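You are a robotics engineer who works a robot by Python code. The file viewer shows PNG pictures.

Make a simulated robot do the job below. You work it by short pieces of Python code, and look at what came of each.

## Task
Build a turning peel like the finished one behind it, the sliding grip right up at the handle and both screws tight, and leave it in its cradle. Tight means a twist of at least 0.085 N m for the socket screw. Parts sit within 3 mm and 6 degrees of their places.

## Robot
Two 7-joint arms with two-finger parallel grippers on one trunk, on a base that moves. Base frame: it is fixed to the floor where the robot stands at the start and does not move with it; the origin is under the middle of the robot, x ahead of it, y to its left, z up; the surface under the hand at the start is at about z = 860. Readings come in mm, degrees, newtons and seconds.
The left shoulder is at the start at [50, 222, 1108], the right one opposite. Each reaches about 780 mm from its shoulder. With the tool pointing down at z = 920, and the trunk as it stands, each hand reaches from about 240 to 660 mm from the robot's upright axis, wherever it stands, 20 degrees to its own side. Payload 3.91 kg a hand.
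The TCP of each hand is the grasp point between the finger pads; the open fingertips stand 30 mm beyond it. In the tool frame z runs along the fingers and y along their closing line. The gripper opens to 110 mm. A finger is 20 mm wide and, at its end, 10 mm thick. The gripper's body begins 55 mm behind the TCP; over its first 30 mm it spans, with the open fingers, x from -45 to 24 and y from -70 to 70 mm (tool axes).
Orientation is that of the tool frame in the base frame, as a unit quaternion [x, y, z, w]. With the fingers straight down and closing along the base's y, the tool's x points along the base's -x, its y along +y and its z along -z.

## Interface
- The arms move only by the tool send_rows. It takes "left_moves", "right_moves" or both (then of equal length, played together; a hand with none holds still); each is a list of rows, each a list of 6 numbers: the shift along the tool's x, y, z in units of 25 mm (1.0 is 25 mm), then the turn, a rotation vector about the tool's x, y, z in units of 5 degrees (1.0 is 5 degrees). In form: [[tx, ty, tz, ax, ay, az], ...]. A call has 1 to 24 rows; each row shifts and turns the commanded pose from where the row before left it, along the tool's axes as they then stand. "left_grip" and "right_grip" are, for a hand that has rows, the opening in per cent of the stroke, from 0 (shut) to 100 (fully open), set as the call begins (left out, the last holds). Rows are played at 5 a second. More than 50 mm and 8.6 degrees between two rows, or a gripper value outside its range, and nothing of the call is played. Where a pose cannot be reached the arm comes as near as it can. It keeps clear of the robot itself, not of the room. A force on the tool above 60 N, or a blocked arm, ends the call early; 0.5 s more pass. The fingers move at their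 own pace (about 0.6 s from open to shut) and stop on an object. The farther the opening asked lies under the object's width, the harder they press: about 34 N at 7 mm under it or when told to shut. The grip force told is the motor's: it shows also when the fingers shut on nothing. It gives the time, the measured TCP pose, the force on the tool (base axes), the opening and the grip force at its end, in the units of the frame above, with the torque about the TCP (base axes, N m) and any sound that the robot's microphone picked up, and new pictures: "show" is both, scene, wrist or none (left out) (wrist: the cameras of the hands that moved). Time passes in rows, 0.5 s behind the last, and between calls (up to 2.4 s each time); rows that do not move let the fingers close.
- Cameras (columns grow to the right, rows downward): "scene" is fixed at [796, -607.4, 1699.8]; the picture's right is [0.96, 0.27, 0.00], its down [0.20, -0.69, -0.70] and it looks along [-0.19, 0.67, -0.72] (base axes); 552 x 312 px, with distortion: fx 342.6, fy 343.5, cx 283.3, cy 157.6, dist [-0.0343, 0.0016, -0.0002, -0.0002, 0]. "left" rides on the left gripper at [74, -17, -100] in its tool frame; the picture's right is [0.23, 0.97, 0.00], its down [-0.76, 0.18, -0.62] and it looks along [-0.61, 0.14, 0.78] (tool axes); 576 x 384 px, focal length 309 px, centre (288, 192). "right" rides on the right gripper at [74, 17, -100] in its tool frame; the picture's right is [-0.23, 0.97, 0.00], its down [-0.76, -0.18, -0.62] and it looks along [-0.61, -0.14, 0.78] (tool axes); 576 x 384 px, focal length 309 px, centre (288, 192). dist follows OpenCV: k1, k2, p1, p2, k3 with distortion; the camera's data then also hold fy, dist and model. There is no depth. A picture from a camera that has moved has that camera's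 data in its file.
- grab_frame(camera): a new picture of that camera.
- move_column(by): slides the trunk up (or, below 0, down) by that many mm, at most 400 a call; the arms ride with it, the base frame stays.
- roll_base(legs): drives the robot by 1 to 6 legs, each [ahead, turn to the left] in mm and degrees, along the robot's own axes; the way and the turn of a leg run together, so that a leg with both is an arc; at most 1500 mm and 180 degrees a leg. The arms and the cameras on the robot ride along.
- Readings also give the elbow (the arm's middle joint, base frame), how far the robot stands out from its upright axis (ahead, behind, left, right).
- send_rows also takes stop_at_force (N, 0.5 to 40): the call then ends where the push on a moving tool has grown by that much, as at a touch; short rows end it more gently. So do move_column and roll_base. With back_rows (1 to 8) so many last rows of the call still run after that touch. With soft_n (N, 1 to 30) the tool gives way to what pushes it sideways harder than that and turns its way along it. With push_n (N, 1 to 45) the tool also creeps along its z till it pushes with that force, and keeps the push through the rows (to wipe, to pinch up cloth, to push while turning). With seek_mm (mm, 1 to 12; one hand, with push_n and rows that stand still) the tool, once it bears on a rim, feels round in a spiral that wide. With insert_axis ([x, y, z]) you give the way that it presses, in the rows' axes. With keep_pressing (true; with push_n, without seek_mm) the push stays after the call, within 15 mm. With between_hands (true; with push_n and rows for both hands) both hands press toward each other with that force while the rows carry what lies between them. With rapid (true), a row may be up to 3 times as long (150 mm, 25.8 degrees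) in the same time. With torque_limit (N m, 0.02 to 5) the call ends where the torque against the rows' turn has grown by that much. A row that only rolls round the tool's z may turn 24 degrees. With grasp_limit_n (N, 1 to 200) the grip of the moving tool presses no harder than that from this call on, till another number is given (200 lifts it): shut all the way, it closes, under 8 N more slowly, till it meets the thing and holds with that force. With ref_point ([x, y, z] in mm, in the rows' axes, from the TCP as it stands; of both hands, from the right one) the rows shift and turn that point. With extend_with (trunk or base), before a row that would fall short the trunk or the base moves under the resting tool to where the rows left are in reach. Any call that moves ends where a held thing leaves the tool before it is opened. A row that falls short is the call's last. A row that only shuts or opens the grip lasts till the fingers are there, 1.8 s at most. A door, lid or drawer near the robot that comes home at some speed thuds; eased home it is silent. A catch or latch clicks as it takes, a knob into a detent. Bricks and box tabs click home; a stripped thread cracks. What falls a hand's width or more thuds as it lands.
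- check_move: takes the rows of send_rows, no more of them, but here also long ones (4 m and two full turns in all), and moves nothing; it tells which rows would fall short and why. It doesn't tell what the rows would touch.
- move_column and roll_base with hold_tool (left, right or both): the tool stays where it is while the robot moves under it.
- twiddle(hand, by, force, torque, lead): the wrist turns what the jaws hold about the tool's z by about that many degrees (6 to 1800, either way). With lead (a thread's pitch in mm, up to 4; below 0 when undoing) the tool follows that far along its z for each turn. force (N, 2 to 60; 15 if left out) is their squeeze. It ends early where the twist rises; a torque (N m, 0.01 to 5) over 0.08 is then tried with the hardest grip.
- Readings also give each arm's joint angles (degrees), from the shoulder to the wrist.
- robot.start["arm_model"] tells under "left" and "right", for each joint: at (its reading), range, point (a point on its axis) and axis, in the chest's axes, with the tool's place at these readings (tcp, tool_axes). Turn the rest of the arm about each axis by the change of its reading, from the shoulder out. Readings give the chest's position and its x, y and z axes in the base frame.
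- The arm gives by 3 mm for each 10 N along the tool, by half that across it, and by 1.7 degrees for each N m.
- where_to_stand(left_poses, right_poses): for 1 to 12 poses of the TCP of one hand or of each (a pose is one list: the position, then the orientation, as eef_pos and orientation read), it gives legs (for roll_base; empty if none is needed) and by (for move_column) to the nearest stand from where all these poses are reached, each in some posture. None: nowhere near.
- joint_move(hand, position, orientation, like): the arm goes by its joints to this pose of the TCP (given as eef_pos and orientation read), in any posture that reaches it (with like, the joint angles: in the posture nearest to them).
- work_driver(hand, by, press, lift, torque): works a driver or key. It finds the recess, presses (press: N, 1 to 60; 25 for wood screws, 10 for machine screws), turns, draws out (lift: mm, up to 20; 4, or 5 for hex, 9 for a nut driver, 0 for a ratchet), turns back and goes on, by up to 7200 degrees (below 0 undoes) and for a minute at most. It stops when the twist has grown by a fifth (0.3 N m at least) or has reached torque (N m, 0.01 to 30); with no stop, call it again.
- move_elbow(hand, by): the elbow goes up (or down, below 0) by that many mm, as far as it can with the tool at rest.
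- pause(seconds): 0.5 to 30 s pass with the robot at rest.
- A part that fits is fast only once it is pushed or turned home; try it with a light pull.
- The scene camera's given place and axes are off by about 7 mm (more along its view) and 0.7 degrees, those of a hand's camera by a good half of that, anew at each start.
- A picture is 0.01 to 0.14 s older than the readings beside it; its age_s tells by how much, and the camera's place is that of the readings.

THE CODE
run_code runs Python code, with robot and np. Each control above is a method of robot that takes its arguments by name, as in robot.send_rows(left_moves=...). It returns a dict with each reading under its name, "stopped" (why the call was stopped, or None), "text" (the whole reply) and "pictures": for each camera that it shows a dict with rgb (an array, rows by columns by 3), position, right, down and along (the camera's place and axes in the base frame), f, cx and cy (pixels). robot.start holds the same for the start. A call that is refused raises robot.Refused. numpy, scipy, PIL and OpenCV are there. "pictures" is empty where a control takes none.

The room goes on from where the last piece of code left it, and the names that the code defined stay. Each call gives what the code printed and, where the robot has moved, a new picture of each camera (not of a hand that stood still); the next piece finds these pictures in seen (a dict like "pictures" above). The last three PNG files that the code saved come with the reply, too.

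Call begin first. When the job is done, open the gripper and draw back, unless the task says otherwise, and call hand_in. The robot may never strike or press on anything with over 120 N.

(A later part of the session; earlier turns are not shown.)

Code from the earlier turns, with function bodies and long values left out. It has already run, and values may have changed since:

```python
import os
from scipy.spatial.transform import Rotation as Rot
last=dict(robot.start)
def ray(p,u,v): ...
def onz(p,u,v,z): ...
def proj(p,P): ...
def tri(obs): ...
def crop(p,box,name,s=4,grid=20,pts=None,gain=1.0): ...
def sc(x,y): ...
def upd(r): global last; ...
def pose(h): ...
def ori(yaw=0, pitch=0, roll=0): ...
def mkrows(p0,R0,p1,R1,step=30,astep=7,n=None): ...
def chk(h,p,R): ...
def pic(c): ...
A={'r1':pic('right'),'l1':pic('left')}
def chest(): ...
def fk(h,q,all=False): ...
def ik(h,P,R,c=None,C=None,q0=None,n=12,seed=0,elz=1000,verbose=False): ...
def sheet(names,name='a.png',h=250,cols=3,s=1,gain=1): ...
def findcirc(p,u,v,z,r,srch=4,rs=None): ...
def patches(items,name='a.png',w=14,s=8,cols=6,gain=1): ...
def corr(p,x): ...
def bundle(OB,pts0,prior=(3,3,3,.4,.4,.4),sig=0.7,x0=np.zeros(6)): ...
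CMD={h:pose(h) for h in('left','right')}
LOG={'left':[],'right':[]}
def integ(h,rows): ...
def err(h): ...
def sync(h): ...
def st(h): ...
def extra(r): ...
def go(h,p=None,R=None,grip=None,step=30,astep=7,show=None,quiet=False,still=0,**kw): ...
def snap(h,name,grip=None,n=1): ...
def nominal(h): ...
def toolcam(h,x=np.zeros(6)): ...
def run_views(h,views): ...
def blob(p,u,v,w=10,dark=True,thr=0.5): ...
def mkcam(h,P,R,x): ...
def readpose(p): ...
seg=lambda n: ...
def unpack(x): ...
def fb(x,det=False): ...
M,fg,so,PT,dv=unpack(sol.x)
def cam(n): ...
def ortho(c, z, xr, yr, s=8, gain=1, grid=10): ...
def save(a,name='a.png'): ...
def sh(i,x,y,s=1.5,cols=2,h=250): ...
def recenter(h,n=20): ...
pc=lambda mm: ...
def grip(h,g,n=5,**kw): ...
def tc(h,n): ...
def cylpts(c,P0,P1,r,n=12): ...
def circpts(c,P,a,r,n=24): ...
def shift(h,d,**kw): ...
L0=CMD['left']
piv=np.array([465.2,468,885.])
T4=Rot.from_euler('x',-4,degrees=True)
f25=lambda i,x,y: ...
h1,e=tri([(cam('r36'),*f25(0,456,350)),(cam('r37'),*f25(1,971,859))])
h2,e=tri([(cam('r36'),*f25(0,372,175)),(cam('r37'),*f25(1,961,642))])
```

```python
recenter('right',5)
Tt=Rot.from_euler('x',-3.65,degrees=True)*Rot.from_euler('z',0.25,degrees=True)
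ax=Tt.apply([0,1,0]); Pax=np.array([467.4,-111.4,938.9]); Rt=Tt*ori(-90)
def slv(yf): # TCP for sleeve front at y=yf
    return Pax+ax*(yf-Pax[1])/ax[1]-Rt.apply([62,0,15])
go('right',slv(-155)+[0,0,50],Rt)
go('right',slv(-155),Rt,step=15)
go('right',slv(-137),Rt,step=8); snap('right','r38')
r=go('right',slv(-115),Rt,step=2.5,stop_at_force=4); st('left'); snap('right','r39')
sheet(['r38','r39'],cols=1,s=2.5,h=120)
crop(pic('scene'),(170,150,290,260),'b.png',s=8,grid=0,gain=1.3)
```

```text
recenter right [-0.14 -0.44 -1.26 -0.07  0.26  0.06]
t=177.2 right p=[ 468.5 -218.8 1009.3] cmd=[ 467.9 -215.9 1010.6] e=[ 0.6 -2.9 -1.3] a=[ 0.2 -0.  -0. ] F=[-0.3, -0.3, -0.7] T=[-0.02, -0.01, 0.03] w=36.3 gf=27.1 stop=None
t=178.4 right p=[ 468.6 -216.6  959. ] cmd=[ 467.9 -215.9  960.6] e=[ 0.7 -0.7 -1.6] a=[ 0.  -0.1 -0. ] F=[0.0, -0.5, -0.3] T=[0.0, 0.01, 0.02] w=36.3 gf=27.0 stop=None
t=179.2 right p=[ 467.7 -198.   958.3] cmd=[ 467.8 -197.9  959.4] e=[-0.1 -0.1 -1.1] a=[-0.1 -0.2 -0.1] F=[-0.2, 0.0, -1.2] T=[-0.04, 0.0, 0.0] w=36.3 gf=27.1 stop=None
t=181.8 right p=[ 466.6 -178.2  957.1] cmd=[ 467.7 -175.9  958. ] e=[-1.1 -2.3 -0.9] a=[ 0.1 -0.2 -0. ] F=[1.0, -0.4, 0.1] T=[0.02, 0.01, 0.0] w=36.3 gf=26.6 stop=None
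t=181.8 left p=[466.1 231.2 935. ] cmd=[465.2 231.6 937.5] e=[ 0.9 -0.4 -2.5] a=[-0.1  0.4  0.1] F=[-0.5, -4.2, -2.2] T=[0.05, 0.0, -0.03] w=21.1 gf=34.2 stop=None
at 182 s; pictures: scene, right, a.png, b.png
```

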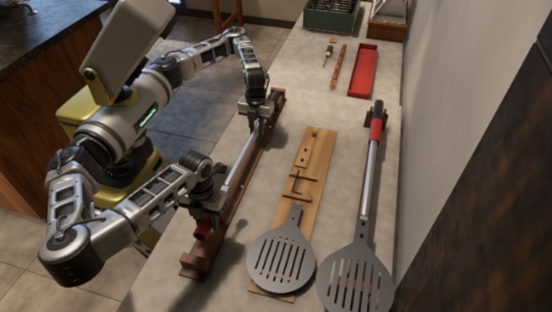

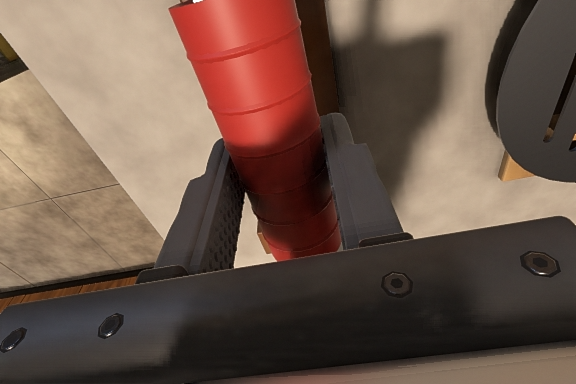

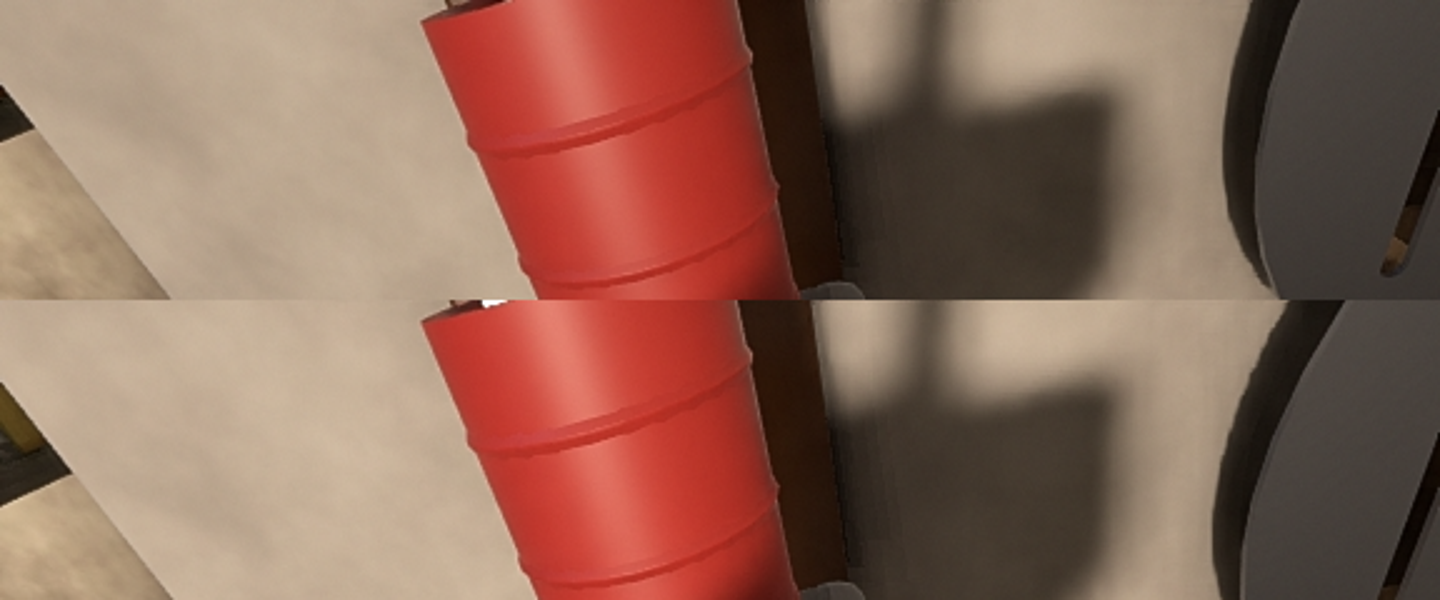

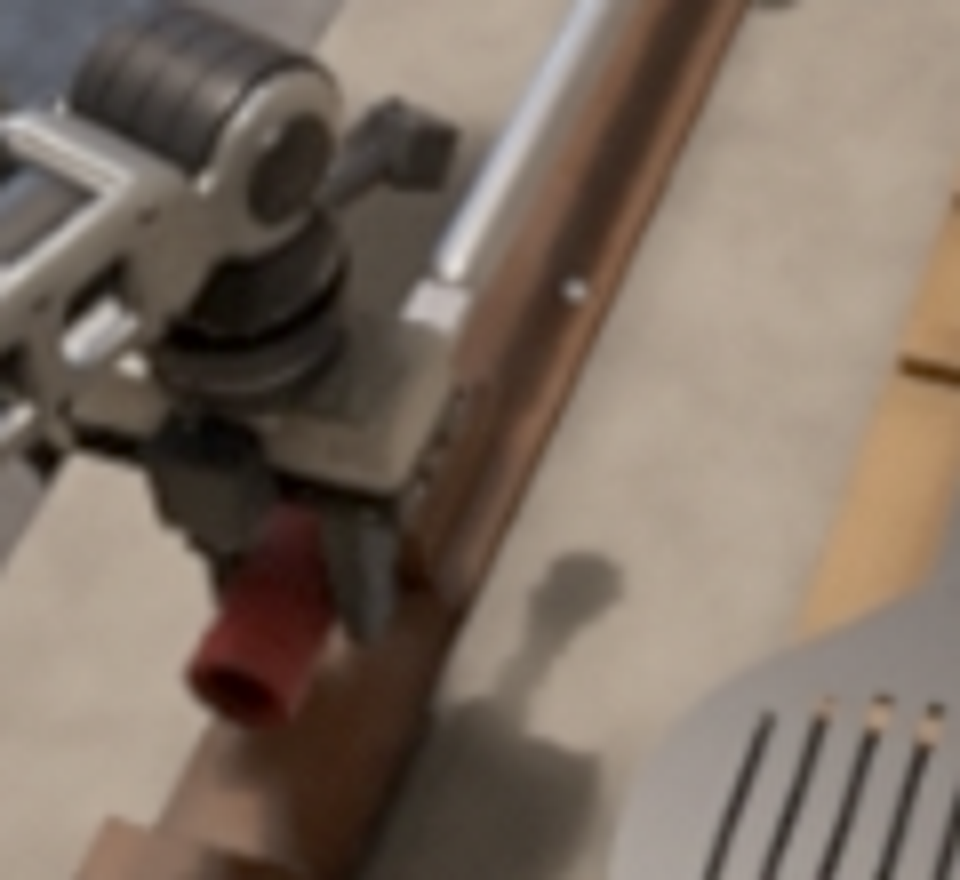

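```python
for yf in(-80,-52,-30,10,45,80):
    r=go('right',slv(yf),Rt,step=4,stop_at_force=5)
    print('      left',last['left_force'],last['left_ft_torque'])
    if r['stopped']: break
```

```text
t=184.2 right p=[ 467.1 -143.   955.3] cmd=[ 467.5 -140.9  955.8] e=[-0.4 -2.1 -0.5] a=[ 0.1 -0.2 -0. ] F=[0.6, -1.6, 0.8] T=[-0.04, 0.01, -0.01] w=36.3 gf=26.8 stop=None
      left [0.0, -3.0, -3.1] [0.02, 0.01, 0.01]
t=186.2 right p=[ 467.4 -114.1  951.9] cmd=[ 467.4 -112.9  954. ] e=[-0.  -1.2 -2.1] a=[ 0.1 -0.2 -0. ] F=[0.1, 0.4, 0.1] T=[0.0, 0.02, 0.0] w=36.3 gf=26.8 stop=None
      left [-0.2, -3.6, -2.8] [0.07, 0.0, 0.03]
t=187.8 right p=[468.  -90.9 953.3] cmd=[467.3 -90.9 952.6] e=[0.7 0.  0.7] a=[ 0.1 -0.2 -0. ] F=[0.9, -0.1, -0.1] T=[-0.04, 0.01, -0.01] w=36.3 gf=26.3 stop=None
      left [-0.9, -4.2, -2.1] [0.03, 0.0, 0.0]
t=190.4 right p=[466.9 -51.6 951.2] cmd=[467.1 -50.9 950.1] e=[-0.2 -0.7  1.1] a=[ 0.1 -0.2 -0. ] F=[0.6, -0.7, -0.4] T=[0.0, 0.04, 0.0] w=36.3 gf=25.9 stop=None
      left [-0.7, -3.0, -2.2] [0.0, -0.05, 0.0]
t=192.6 right p=[468.  -16.1 949.3] cmd=[467.  -15.9 947.8] e=[ 1.  -0.2  1.5] a=[ 0.1 -0.2 -0. ] F=[0.1, -0.5, -0.2] T=[0.0, -0.01, 0.01] w=36.3 gf=26.4 stop=None
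      left [-0.1, -3.8, -2.9] [-0.01, -0.02, 0.0]
t=194.8 right p=[464.7  18.  946.3] cmd=[466.8  19.1 945.6] e=[-2.1 -1.1  0.7] a=[ 0.  -0.1 -0. ] F=[0.1, -0.7, 0.3] T=[-0.01, 0.0, -0.01] w=36.3 gf=26.7 stop=None
      left [0.3, -3.2, -3.4] [-0.02, -0.01, -0.02]
at 195 s; pictures: scene, right
```

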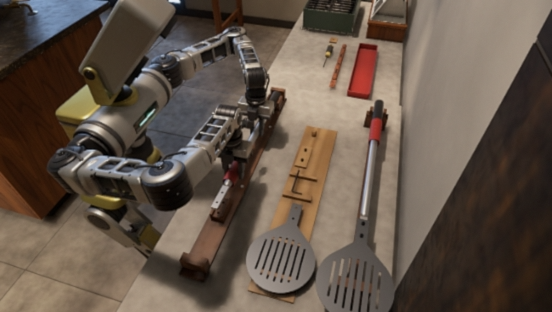

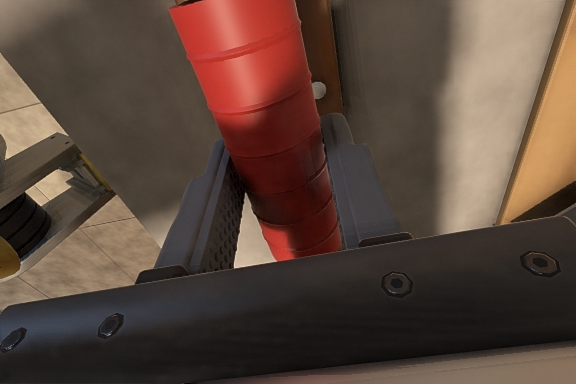

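```python
grip('right',pc(60),n=4)
shift('right',[0,0,-60],step=15)
go('right',[465,-70,1000],ori(-90),grip=100)
def lpose(a,dx=0,yaw=0,dy=-1.5):
    T=Rot.from_euler('z',yaw,degrees=True)*Rot.from_euler('x',-a,degrees=True)
    return piv+T.apply(L0[0]-piv)+[dx,dy,0],T*L0[1]
go('left',*lpose(1.4),step=2,astep=.5,still=2)
go('right',[465,-70,975],ori(-90)); snap('right','r40')
save(ortho(cam('r40'),915,(430,500),(-145,-10),s=9,gain=1.3))
```

```text
t=195.9 right p=[464.9  17.8 946.3] cmd=[466.8  19.1 945.6] e=[-1.9 -1.3  0.7] a=[-0.1 -0.  -0.1] F=[0.1, -0.9, -0.1] T=[0.0, 0.0, 0.04] w=60.2 gf=0.1 stop=None
   left_mean force [0.34, -4.28, -3.24]
   right_mean force [-0.11, -0.09, 0.35]
t=197.2 right p=[ 468.5   23.1 1005.9] cmd=[ 466.8   22.9 1005.5] e=[1.7 0.2 0.4] a=[-0.1 -0.  -0.1] F=[-0.1, -0.8, -0.3] T=[0.01, 0.01, -0.01] w=60.2 gf=0.1 stop=None
t=198.4 right p=[465.1 -69.7 999.3] cmd=[ 465.  -70. 1000.] e=[ 0.1  0.3 -0.7] a=[ 0.2 -0.1  0.2] F=[-0.4, 0.0, -0.6] T=[-0.01, 0.0, -0.01] w=110.1 gf=0.0 stop=None
t=200.0 left p=[465.9 230.1 924. ] cmd=[465.2 229.5 926.8] e=[ 0.7  0.6 -2.8] a=[ 0.3  0.2 -0. ] F=[0.1, -0.5, -3.6] T=[0.08, 0.02, 0.0] w=21.1 gf=33.8 stop=None
   left_mean force [0.19, -0.61, -3.41]
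   right_mean force [0.17, 0.2, -0.48]
t=200.7 right p=[465.1 -69.8 976.5] cmd=[465. -70. 975.] e=[0.1 0.2 1.5] a=[0.  0.  0.2] F=[-0.2, 0.6, -0.3] T=[0.01, 0.01, 0.02] w=110.1 gf=0.0 stop=None
at 201 s; pictures: scene, right, left, a.png
```

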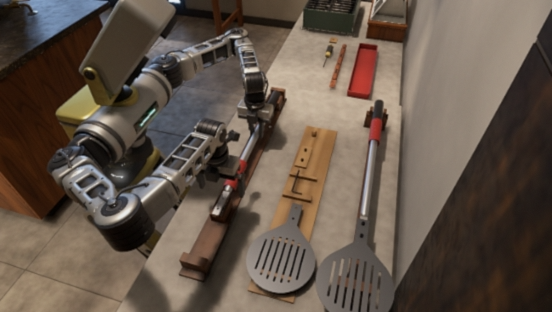

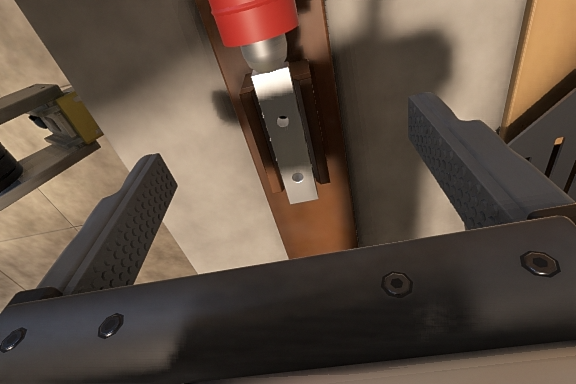

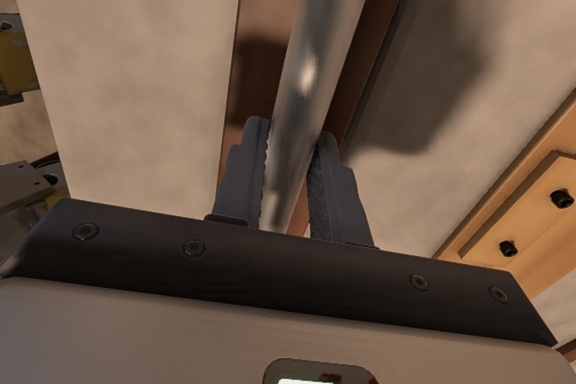

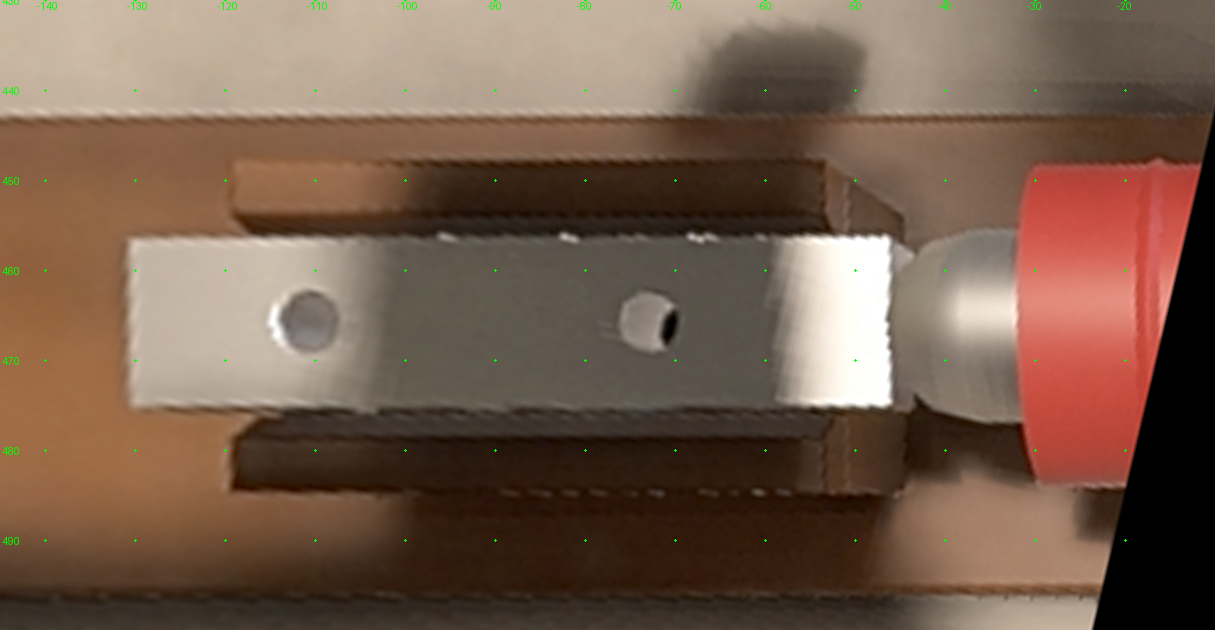

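```python
go('left',*lpose(0,dy=0),step=1.5,astep=.3,still=3)
snap('right','r41')
def holes(n,z,guess,r=(3.0,3.2,3.4,3.6),srch=5):
    c=cam(n); out=[]
    for g in guess:
        b=findcirc(c,*proj(c,[g[0],g[1],z]),z,3.3,srch=srch,rs=r); out.append(onz(c,*b[1],z))
    return np.array(out)
print(holes('r41',906,[PT['H1'],PT['H2']]))
save(np.vstack([ortho(cam(n),906,(435,495),(-145,-10),s=9,gain=1.3) for n in('r41','r26')]))
```

```text
t=202.7 left p=[465.7 230.8 920.1] cmd=[465.2 230.  921. ] e=[ 0.5  0.8 -0.9] a=[-0.5  0.2 -0. ] F=[-4.3, 0.2, -1.0] T=[-0.31, 0.01, 0.02] w=21.1 gf=33.7 stop=None
   left_mean force [-2.91, 0.47, -1.4]
   right_mean force [0.21, -0.16, 0.13]
[[ 465.73 -110.18  906.  ]
 [ 465.75  -72.83  906.  ]]
at 203 s; pictures: scene, left, a.png
```

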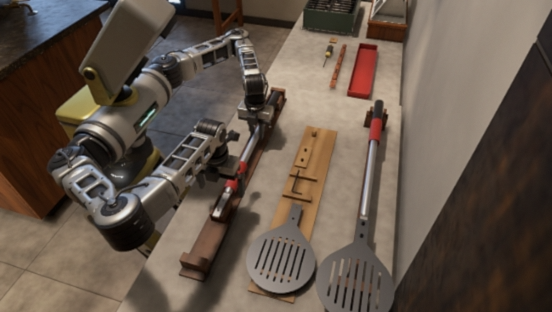

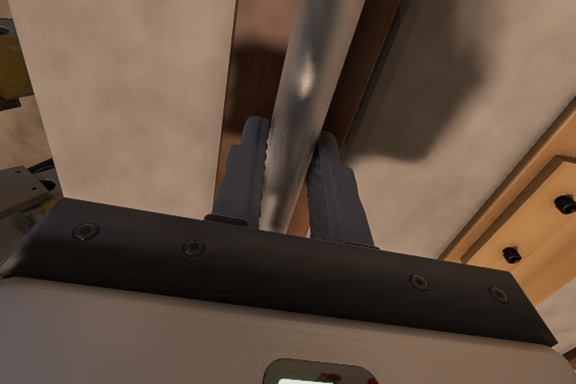

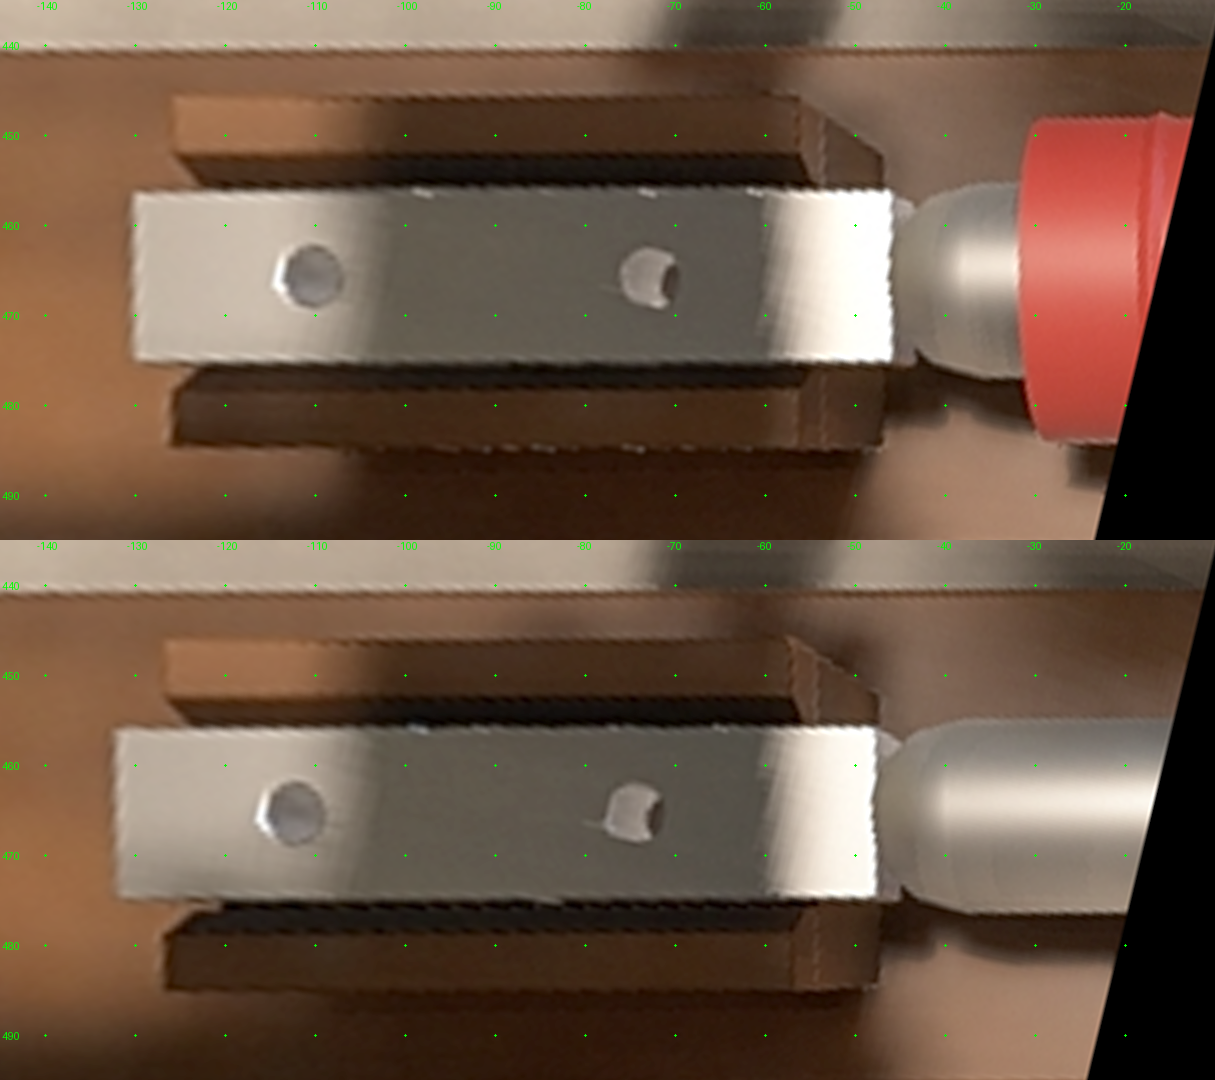

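```python
grip('left',pc(28),n=3); grip('left',pc(60),n=3)
go('left',[465.2,230,990],ori(-90),step=15)
snap('right','r42'); print(holes('r42',906,[PT['H1'],PT['H2']]))
go('right',[480,-260,1020],ori(-90))
go('left',[465.2,35,980],ori(-90))
snap('left','l41')
save(ortho(cam('l41'),901,(430,500),(-60,110),s=8,gain=1.3))
```

```text
t=204.0 left p=[466.9 230.3 918. ] cmd=[465.2 230.  921. ] e=[ 1.7  0.3 -3. ] a=[ 0.2 -0.2  0. ] F=[-0.2, -0.8, 0.4] T=[0.01, -0.01, -0.01] w=28.4 gf=0.0 stop=None
   left_mean force [-0.84, 0.12, -0.17]
   right_mean force [0.14, 0.01, -0.17]
t=205.0 left p=[466.8 230.3 917.9] cmd=[465.2 230.  921. ] e=[ 1.6  0.3 -3.1] a=[ 0.2 -0.2  0. ] F=[0.1, -0.4, 0.3] T=[0.0, 0.03, 0.01] w=60.3 gf=0.1 stop=None
   left_mean force [-0.31, 0.21, -0.07]
   right_mean force [0.21, 0.01, -0.11]
t=206.4 left p=[467.6 231.8 987.9] cmd=[465.2 230.  990. ] e=[ 2.4  1.8 -2.1] a=[ 0.2 -0.2 -0. ] F=[-0.6, 0.2, 0.4] T=[-0.03, -0.01, -0.01] w=60.3 gf=0.0 stop=None
[[ 466.27 -110.71  906.  ]
 [ 466.3   -73.21  906.  ]]
t=208.6 right p=[ 482.4 -261.3 1020.5] cmd=[ 480. -260. 1020.] e=[ 2.4 -1.3  0.5] a=[ 0.2 -0.1  0.2] F=[0.0, 0.8, 0.3] T=[0.0, 0.02, -0.01] w=110.1 gf=0.1 stop=None
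t=210.4 left p=[463.8  34.3 980. ] cmd=[465.2  35.  980. ] e=[-1.4 -0.7  0. ] a=[ 0.2 -0.1 -0. ] F=[0.4, -0.7, -0.5] T=[0.0, -0.02, 0.01] w=60.3 gf=0.1 stop=None
at 211 s; pictures: scene, right, left, a.png
```

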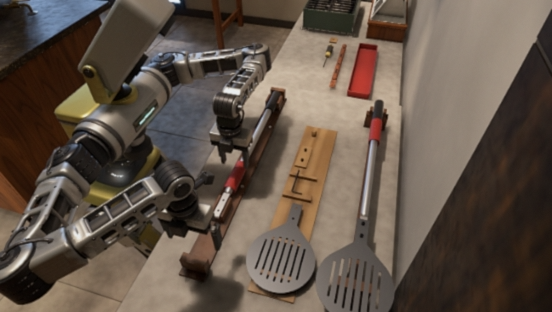

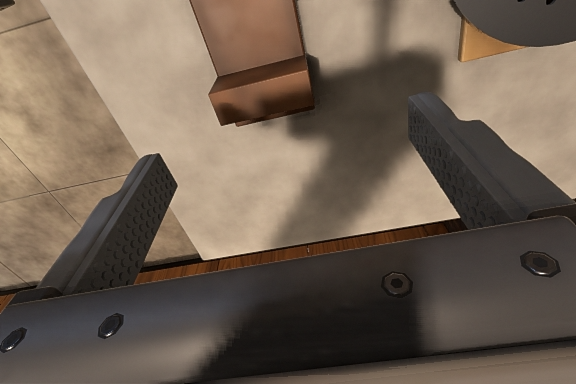

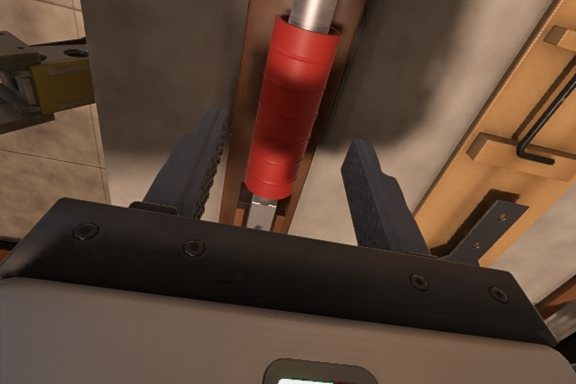

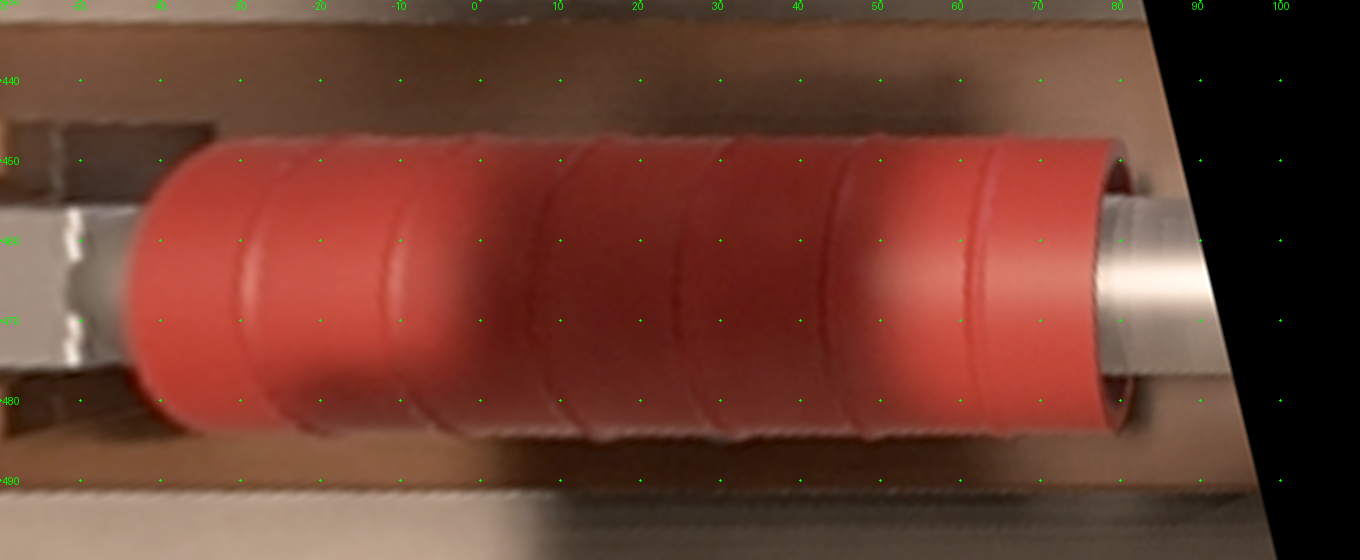

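```python
go('left',[465.5,35,923],step=12,stop_at_force=5)
grip('left',pc(43),n=3); grip('left',0,grasp_limit_n=12,n=6)
go('left',[465.5,35,924])
for y in(100,170,240,308):
    r=go('left',[465.3,y,924],step=5,stop_at_force=4)
    if r['stopped']: break
snap('left','l42')
crop(A['l42'],(200,0,420,140),'a.png',s=6,gain=1.4)
```

```text
t=213.4 left p=[464.8  34.7 922.7] cmd=[465.5  35.  923. ] e=[-0.7 -0.3 -0.3] a=[ 0.2  0.  -0. ] F=[0.6, -0.3, 0.2] T=[-0.01, -0.01, -0.02] w=60.3 gf=0.0 stop=None
t=214.4 left p=[464.8  34.7 922.7] cmd=[465.5  35.  923. ] e=[-0.7 -0.3 -0.3] a=[ 0.2  0.  -0. ] F=[-0.6, 0.0, 0.1] T=[0.0, -0.02, 0.04] w=43.5 gf=0.0 stop=None
   left_mean force [-0.14, 0.25, 0.01]
   right_mean force [0.12, -0.22, -0.07]
t=216.4 left p=[464.8  34.7 922.6] cmd=[465.5  35.  923. ] e=[-0.7 -0.3 -0.4] a=[ 0.2  0.  -0. ] F=[0.4, 0.5, -1.1] T=[-0.02, 0.02, 0.0] w=36.6 gf=9.5 stop=None
   left_mean force [-0.02, 0.03, -0.19]
   right_mean force [0.15, 0.24, 0.1]
t=216.9 left p=[465.3  33.2 923.8] cmd=[465.5  35.  924. ] e=[-0.2 -1.8 -0.2] a=[ 0.2  0.  -0. ] F=[0.4, -0.2, -1.0] T=[-0.03, 0.0, 0.03] w=36.6 gf=9.9 stop=None
t=220.1 left p=[465.4  99.5 923.3] cmd=[465.3 100.  924. ] e=[ 0.1 -0.5 -0.7] a=[ 0.1 -0.1  0. ] F=[-1.4, -0.6, 2.6] T=[-0.06, 0.05, 0.08] w=36.6 gf=9.9 stop=None
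t=223.6 left p=[466.  170.5 922.9] cmd=[465.3 170.  924. ] e=[ 0.7  0.5 -1.1] a=[ 0.2  0.  -0. ] F=[-0.6, 0.3, 0.3] T=[0.02, 0.02, 0.01] w=36.6 gf=9.7 stop=None
t=227.0 left p=[465.4 240.8 922.4] cmd=[465.3 240.  924. ] e=[ 0.1  0.8 -1.6] a=[ 0.1 -0.1  0. ] F=[-1.5, 0.0, 0.0] T=[-0.02, 0.04, -0.01] w=36.6 gf=9.7 stop=None
t=230.3 left p=[466.4 309.7 923.2] cmd=[465.3 308.  924. ] e=[ 1.1  1.7 -0.8] a=[ 0.1 -0.1  0. ] F=[-0.1, 0.5, 0.5] T=[-0.04, -0.01, -0.03] w=36.6 gf=9.8 stop=None
at 231 s; pictures: scene, left, a.png
```

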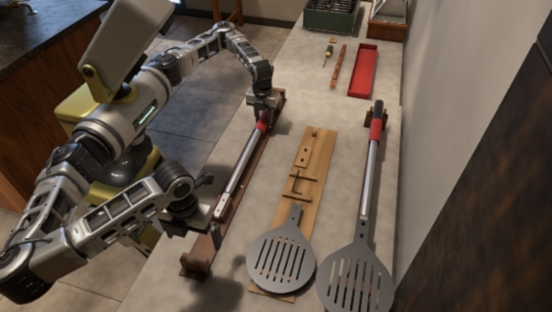

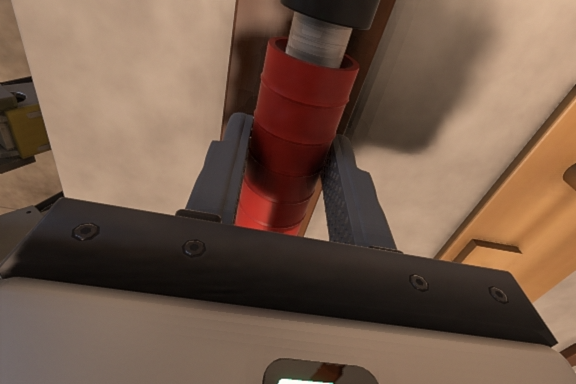

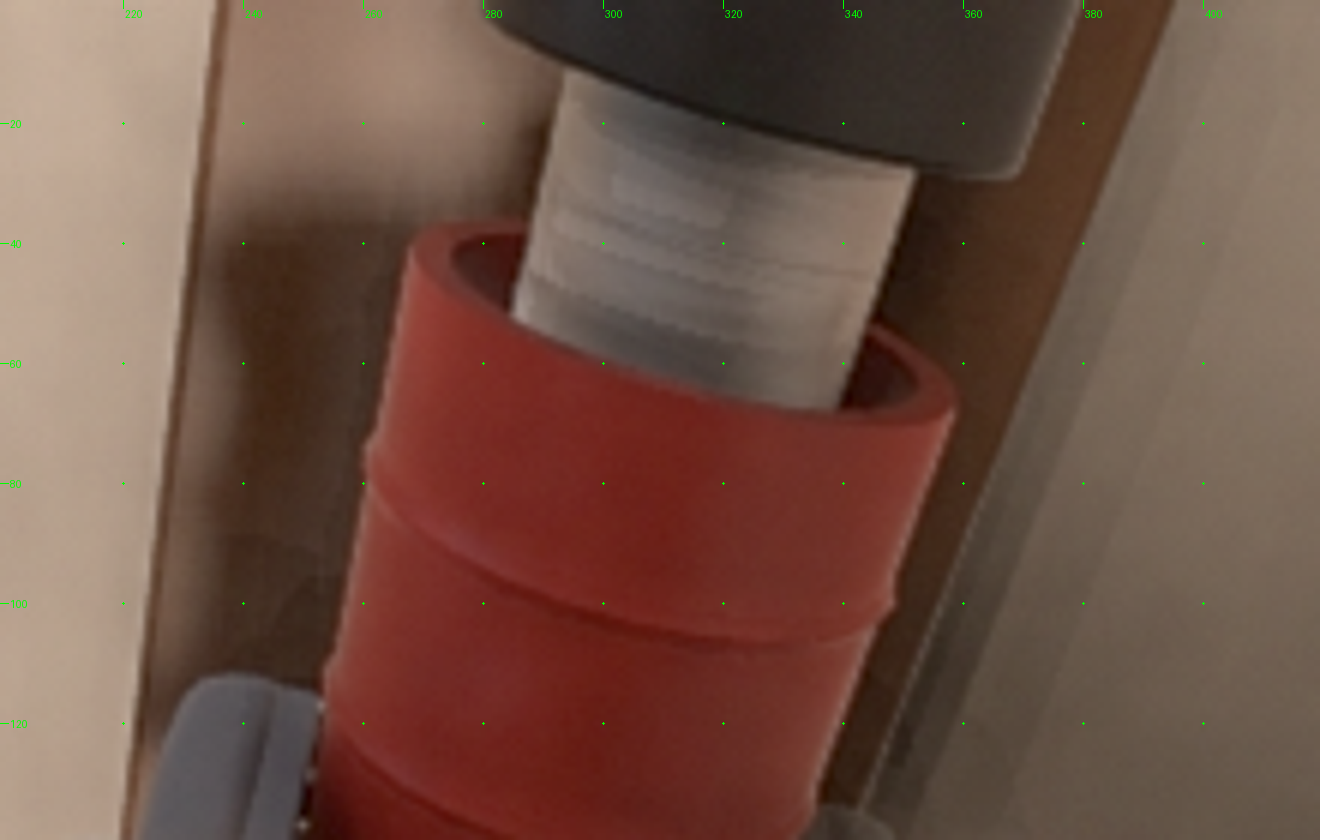

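```python
go('left',[465.3,319,924],step=3,still=2); snap('left','l43')
r=go('left',[465.3,326,924],step=.7,stop_at_force=2.5); snap('left','l44',n=3); st('left')
save(np.vstack([np.array(crop(A[n],(220,0,400,100),'x.png',s=6,gain=1.4)) for n in('l43','l44')]),'a.png')
os.remove('x.png')
```

```text
t=231.9 left p=[464.7 319.8 923.9] cmd=[465.3 319.  924. ] e=[-0.6  0.8 -0.1] a=[ 0.2 -0.2  0. ] F=[1.1, 0.3, -0.3] T=[0.07, -0.01, 0.05] w=36.6 gf=9.7 stop=None
   left_mean force [0.03, -0.03, 0.22]
   right_mean force [-0.31, -0.04, -0.18]
t=234.2 left p=[466.2 324.7 922.3] cmd=[465.3 326.  924. ] e=[ 0.9 -1.3 -1.7] a=[ 0.2  0.  -0. ] F=[0.0, -1.0, 0.0] T=[-0.02, 0.03, 0.02] w=36.6 gf=9.6 stop=stopped in row 7 (left hand): the force on the tool changed by as much as was asked; the commanded pose now lies on the row's line, as far along as the tool got
   stopped in row 7 (left hand) the force on the tool changed by as much as was asked; the commanded pose now lies on the row's line, as far along as the tool got
   (resynced)
t=234.8 left p=[466.2 324.7 922.3] cmd=[466.2 324.7 922.3] e=[0. 0. 0.] a=[0. 0. 0.] F=[0.3, -0.2, 0.0] T=[0.01, 0.01, 0.01] w=36.6 gf=10.3 stop=None
at 235 s; pictures: scene, left, a.png
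```

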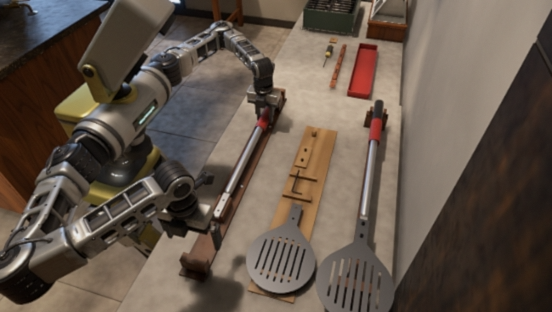

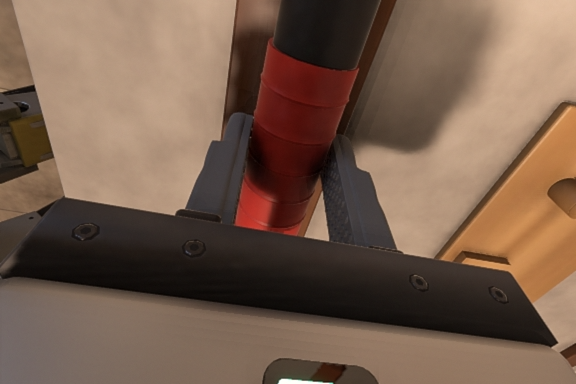

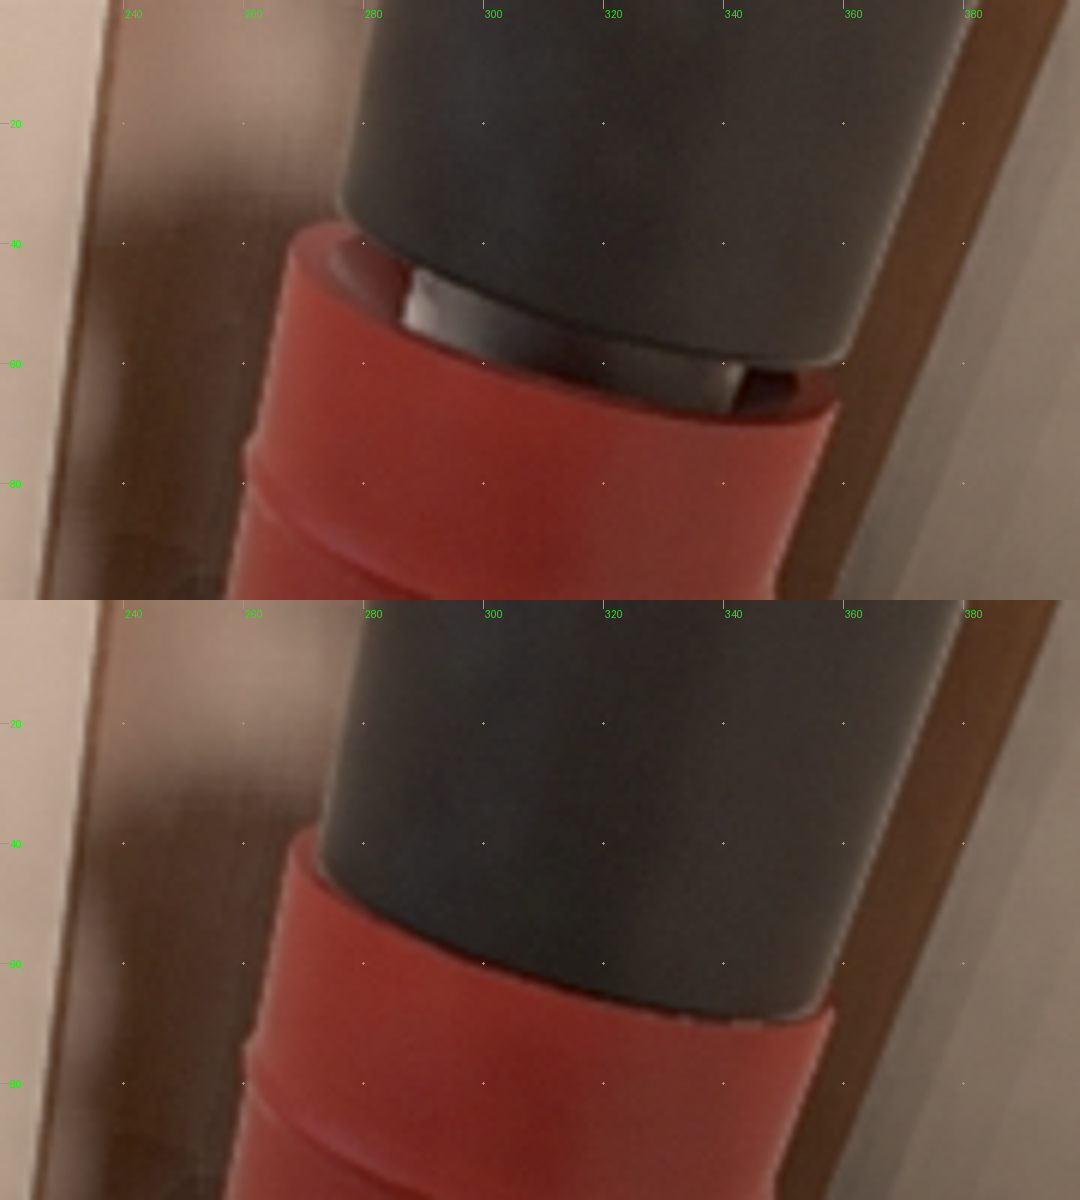

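```python
grip('left',pc(43),n=3); grip('left',pc(60),n=3)
shift('left',[0,0,-70],step=15); snap('left','l45')
go('left',[500,300,1040],ori(0),grip=100)
go('right',[465,-220,975],ori(-90)); snap('right','r43')
go('right',[465,-70,970],ori(-90)); snap('right','r44')
print(holes('r44',906,[PT['H1'],PT['H2']]))
save(np.vstack([ortho(cam('r44'),906,(435,495),(-145,-10),s=9,gain=1.3),ortho(cam('l45'),902,(435,495),(240,375),s=9,gain=1.3)]),'a.png')
save(np.vstack([ortho(cam(n),906,(420,510),(-320,-220),s=6,gain=1.3) for n in('r43','r35','r13')]),'b.png')
```

```text
t=235.8 left p=[466.7 323.4 923.4] cmd=[466.2 324.7 922.3] e=[ 0.5 -1.3  1.1] a=[0. 0. 0.] F=[0.9, 0.4, -0.9] T=[-0.02, 0.01, -0.01] w=43.3 gf=0.0 stop=None
   left_mean force [-0.25, -0.08, -0.18]
   right_mean force [0.12, 0.05, 0.23]
t=236.8 left p=[466.7 323.4 923.3] cmd=[466.2 324.7 922.3] e=[ 0.5 -1.3  1. ] a=[0. 0. 0.] F=[-0.1, -0.1, 0.3] T=[0.01, -0.04, 0.0] w=59.6 gf=0.0 stop=None
   left_mean force [-0.19, -0.22, 0.01]
   right_mean force [0.09, 0.0, -0.15]
t=238.2 left p=[463.2 323.6 993.2] cmd=[466.2 324.5 992.3] e=[-3.  -0.9  0.9] a=[-0.  -0.2 -0. ] F=[-0.2, -0.3, -1.1] T=[0.01, -0.03, 0.0] w=59.6 gf=0.1 stop=None
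t=241.5 left p=[ 500.3  298.4 1041.8] cmd=[ 500.  300. 1040.] e=[ 0.3 -1.6  1.8] a=[-0.2 -0.   0.2] F=[0.3, 0.0, -0.4] T=[0.0, -0.01, 0.02] w=110.0 gf=0.0 stop=None
t=242.5 right p=[ 466.1 -221.6  977.5] cmd=[ 465. -220.  975.] e=[ 1.1 -1.6  2.5] a=[0.  0.  0.2] F=[0.4, -0.4, -0.5] T=[0.02, -0.01, -0.01] w=110.1 gf=0.0 stop=None
t=244.5 right p=[464.7 -71.3 973.5] cmd=[465. -70. 970.] e=[-0.3 -1.3  3.5] a=[0.1 0.1 0.2] F=[-0.2, 0.9, 0.9] T=[-0.02, 0.04, 0.02] w=110.1 gf=0.1 stop=None
[[ 465.45 -111.16  906.  ]
 [ 465.5   -73.59  906.  ]]
at 245 s; pictures: scene, right, left, a.png, b.png
```

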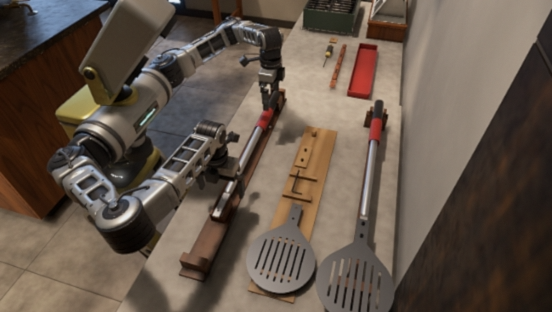

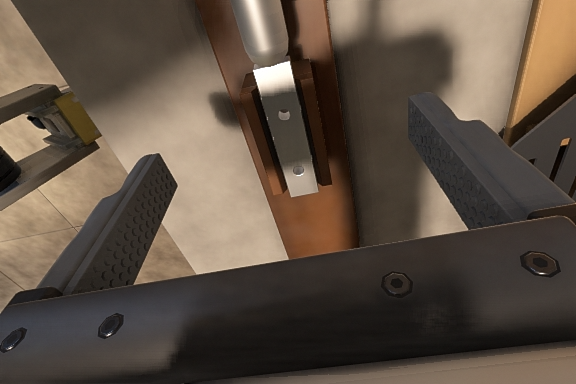

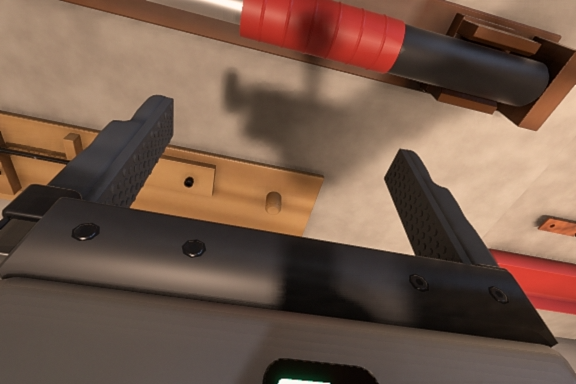

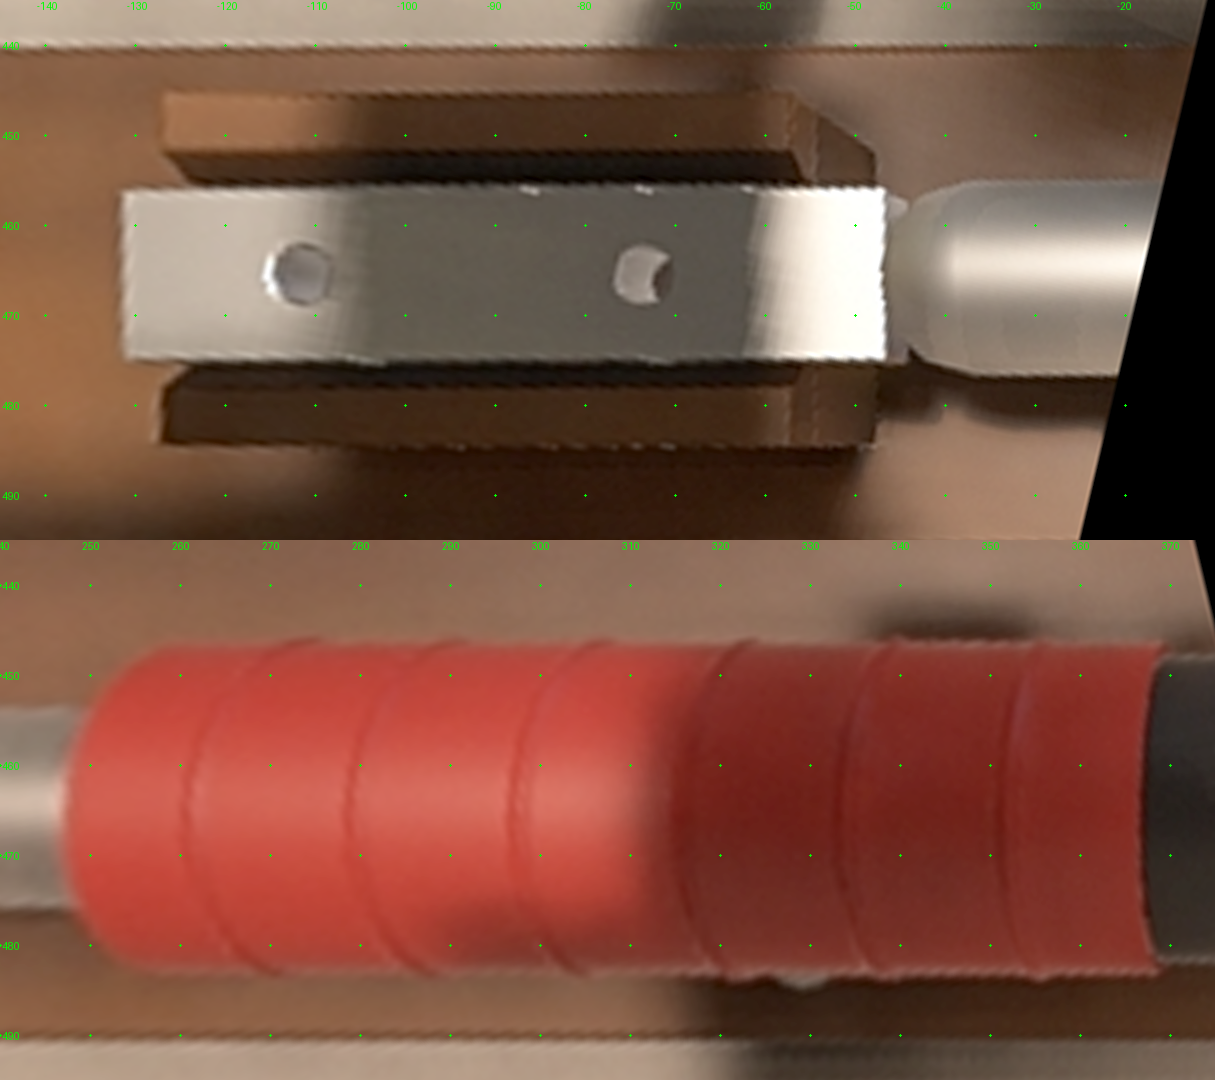

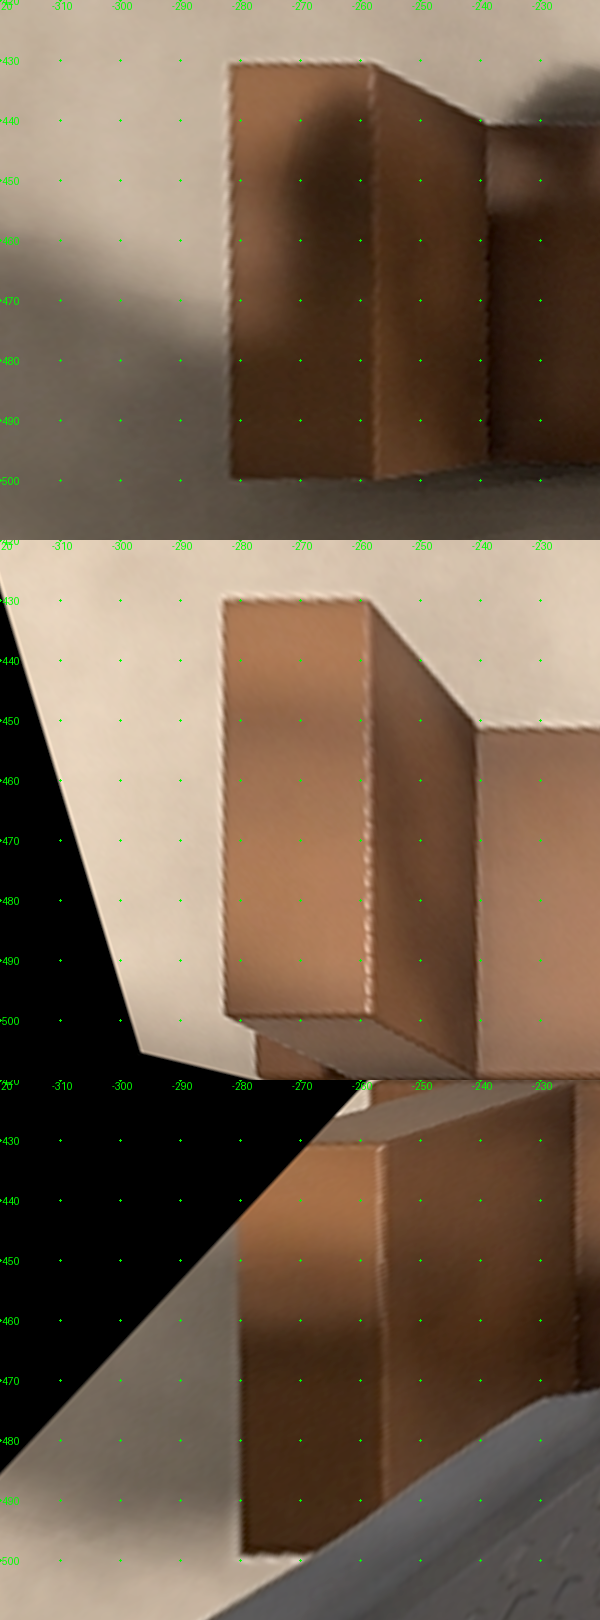

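```python
recenter('right',6)
go('right',[560,-76,990],ori(-90),grip=pc(50),quiet=True)
go('right',[674.5,-76,950],ori(-90)); snap('right','r45')
print(holes('r45',887.3,[PT['B1'],PT['B2']]))
go('right',[674.5,-76,922],ori(-90),step=8); snap('right','r46')
print(holes('r46',887.3,[PT['B1'],PT['B2']]))
def pixholes(n,z,guess,srch=5,r=(3.0,3.2,3.4,3.6)):
    c=cam(n); return [findcirc(c,*proj(c,[g[0],g[1],z]),z,3.3,srch=srch,rs=r)[1] for g in guess]
def pair_tool(h,uvs,d=38.0):
    # two holes in a plane square to tool z, d apart -> tool coordinates
    c=toolcam(h,M[h]); a,b=[onz(c,*uv,30) for uv in uvs]; k=d/np.linalg.norm(a-b)
    z=c['position'][2]+(30-c['position'][2])*k
    return np.array([onz(c,*uv,z) for uv in uvs])
print(pair_tool('right',pixholes('r46',887.3,[PT['B1'],PT['B2']]),37.7))
crop(A['r46'],(160,0,420,270),'a.png',s=4,gain=1.4)
```

```text
recenter right [ 0.84 -0.58  1.29  0.08 -0.02  0.12]
t=247.5 right p=[675.5 -77.  947.4] cmd=[674.5 -76.  950. ] e=[ 1.  -1.  -2.6] a=[-0.2  0.3  0.2] F=[-0.3, 0.1, -0.1] T=[0.01, -0.01, 0.01] w=49.9 gf=0.1 stop=None
[[675.56 -67.32 887.3 ]
 [675.32 -29.99 887.3 ]]
t=249.0 right p=[674.1 -76.5 921.4] cmd=[674.5 -76.  922. ] e=[-0.4 -0.5 -0.6] a=[-0.1  0.2  0.2] F=[-0.1, -0.6, 0.3] T=[-0.03, -0.01, -0.03] w=49.9 gf=0.1 stop=None
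[[674.74 -67.58 887.3 ]
 [674.47 -29.82 887.3 ]]
[[ 9.33  0.67 34.44]
 [47.03  0.47 34.44]]
at 249 s; pictures: scene, right, a.png
```

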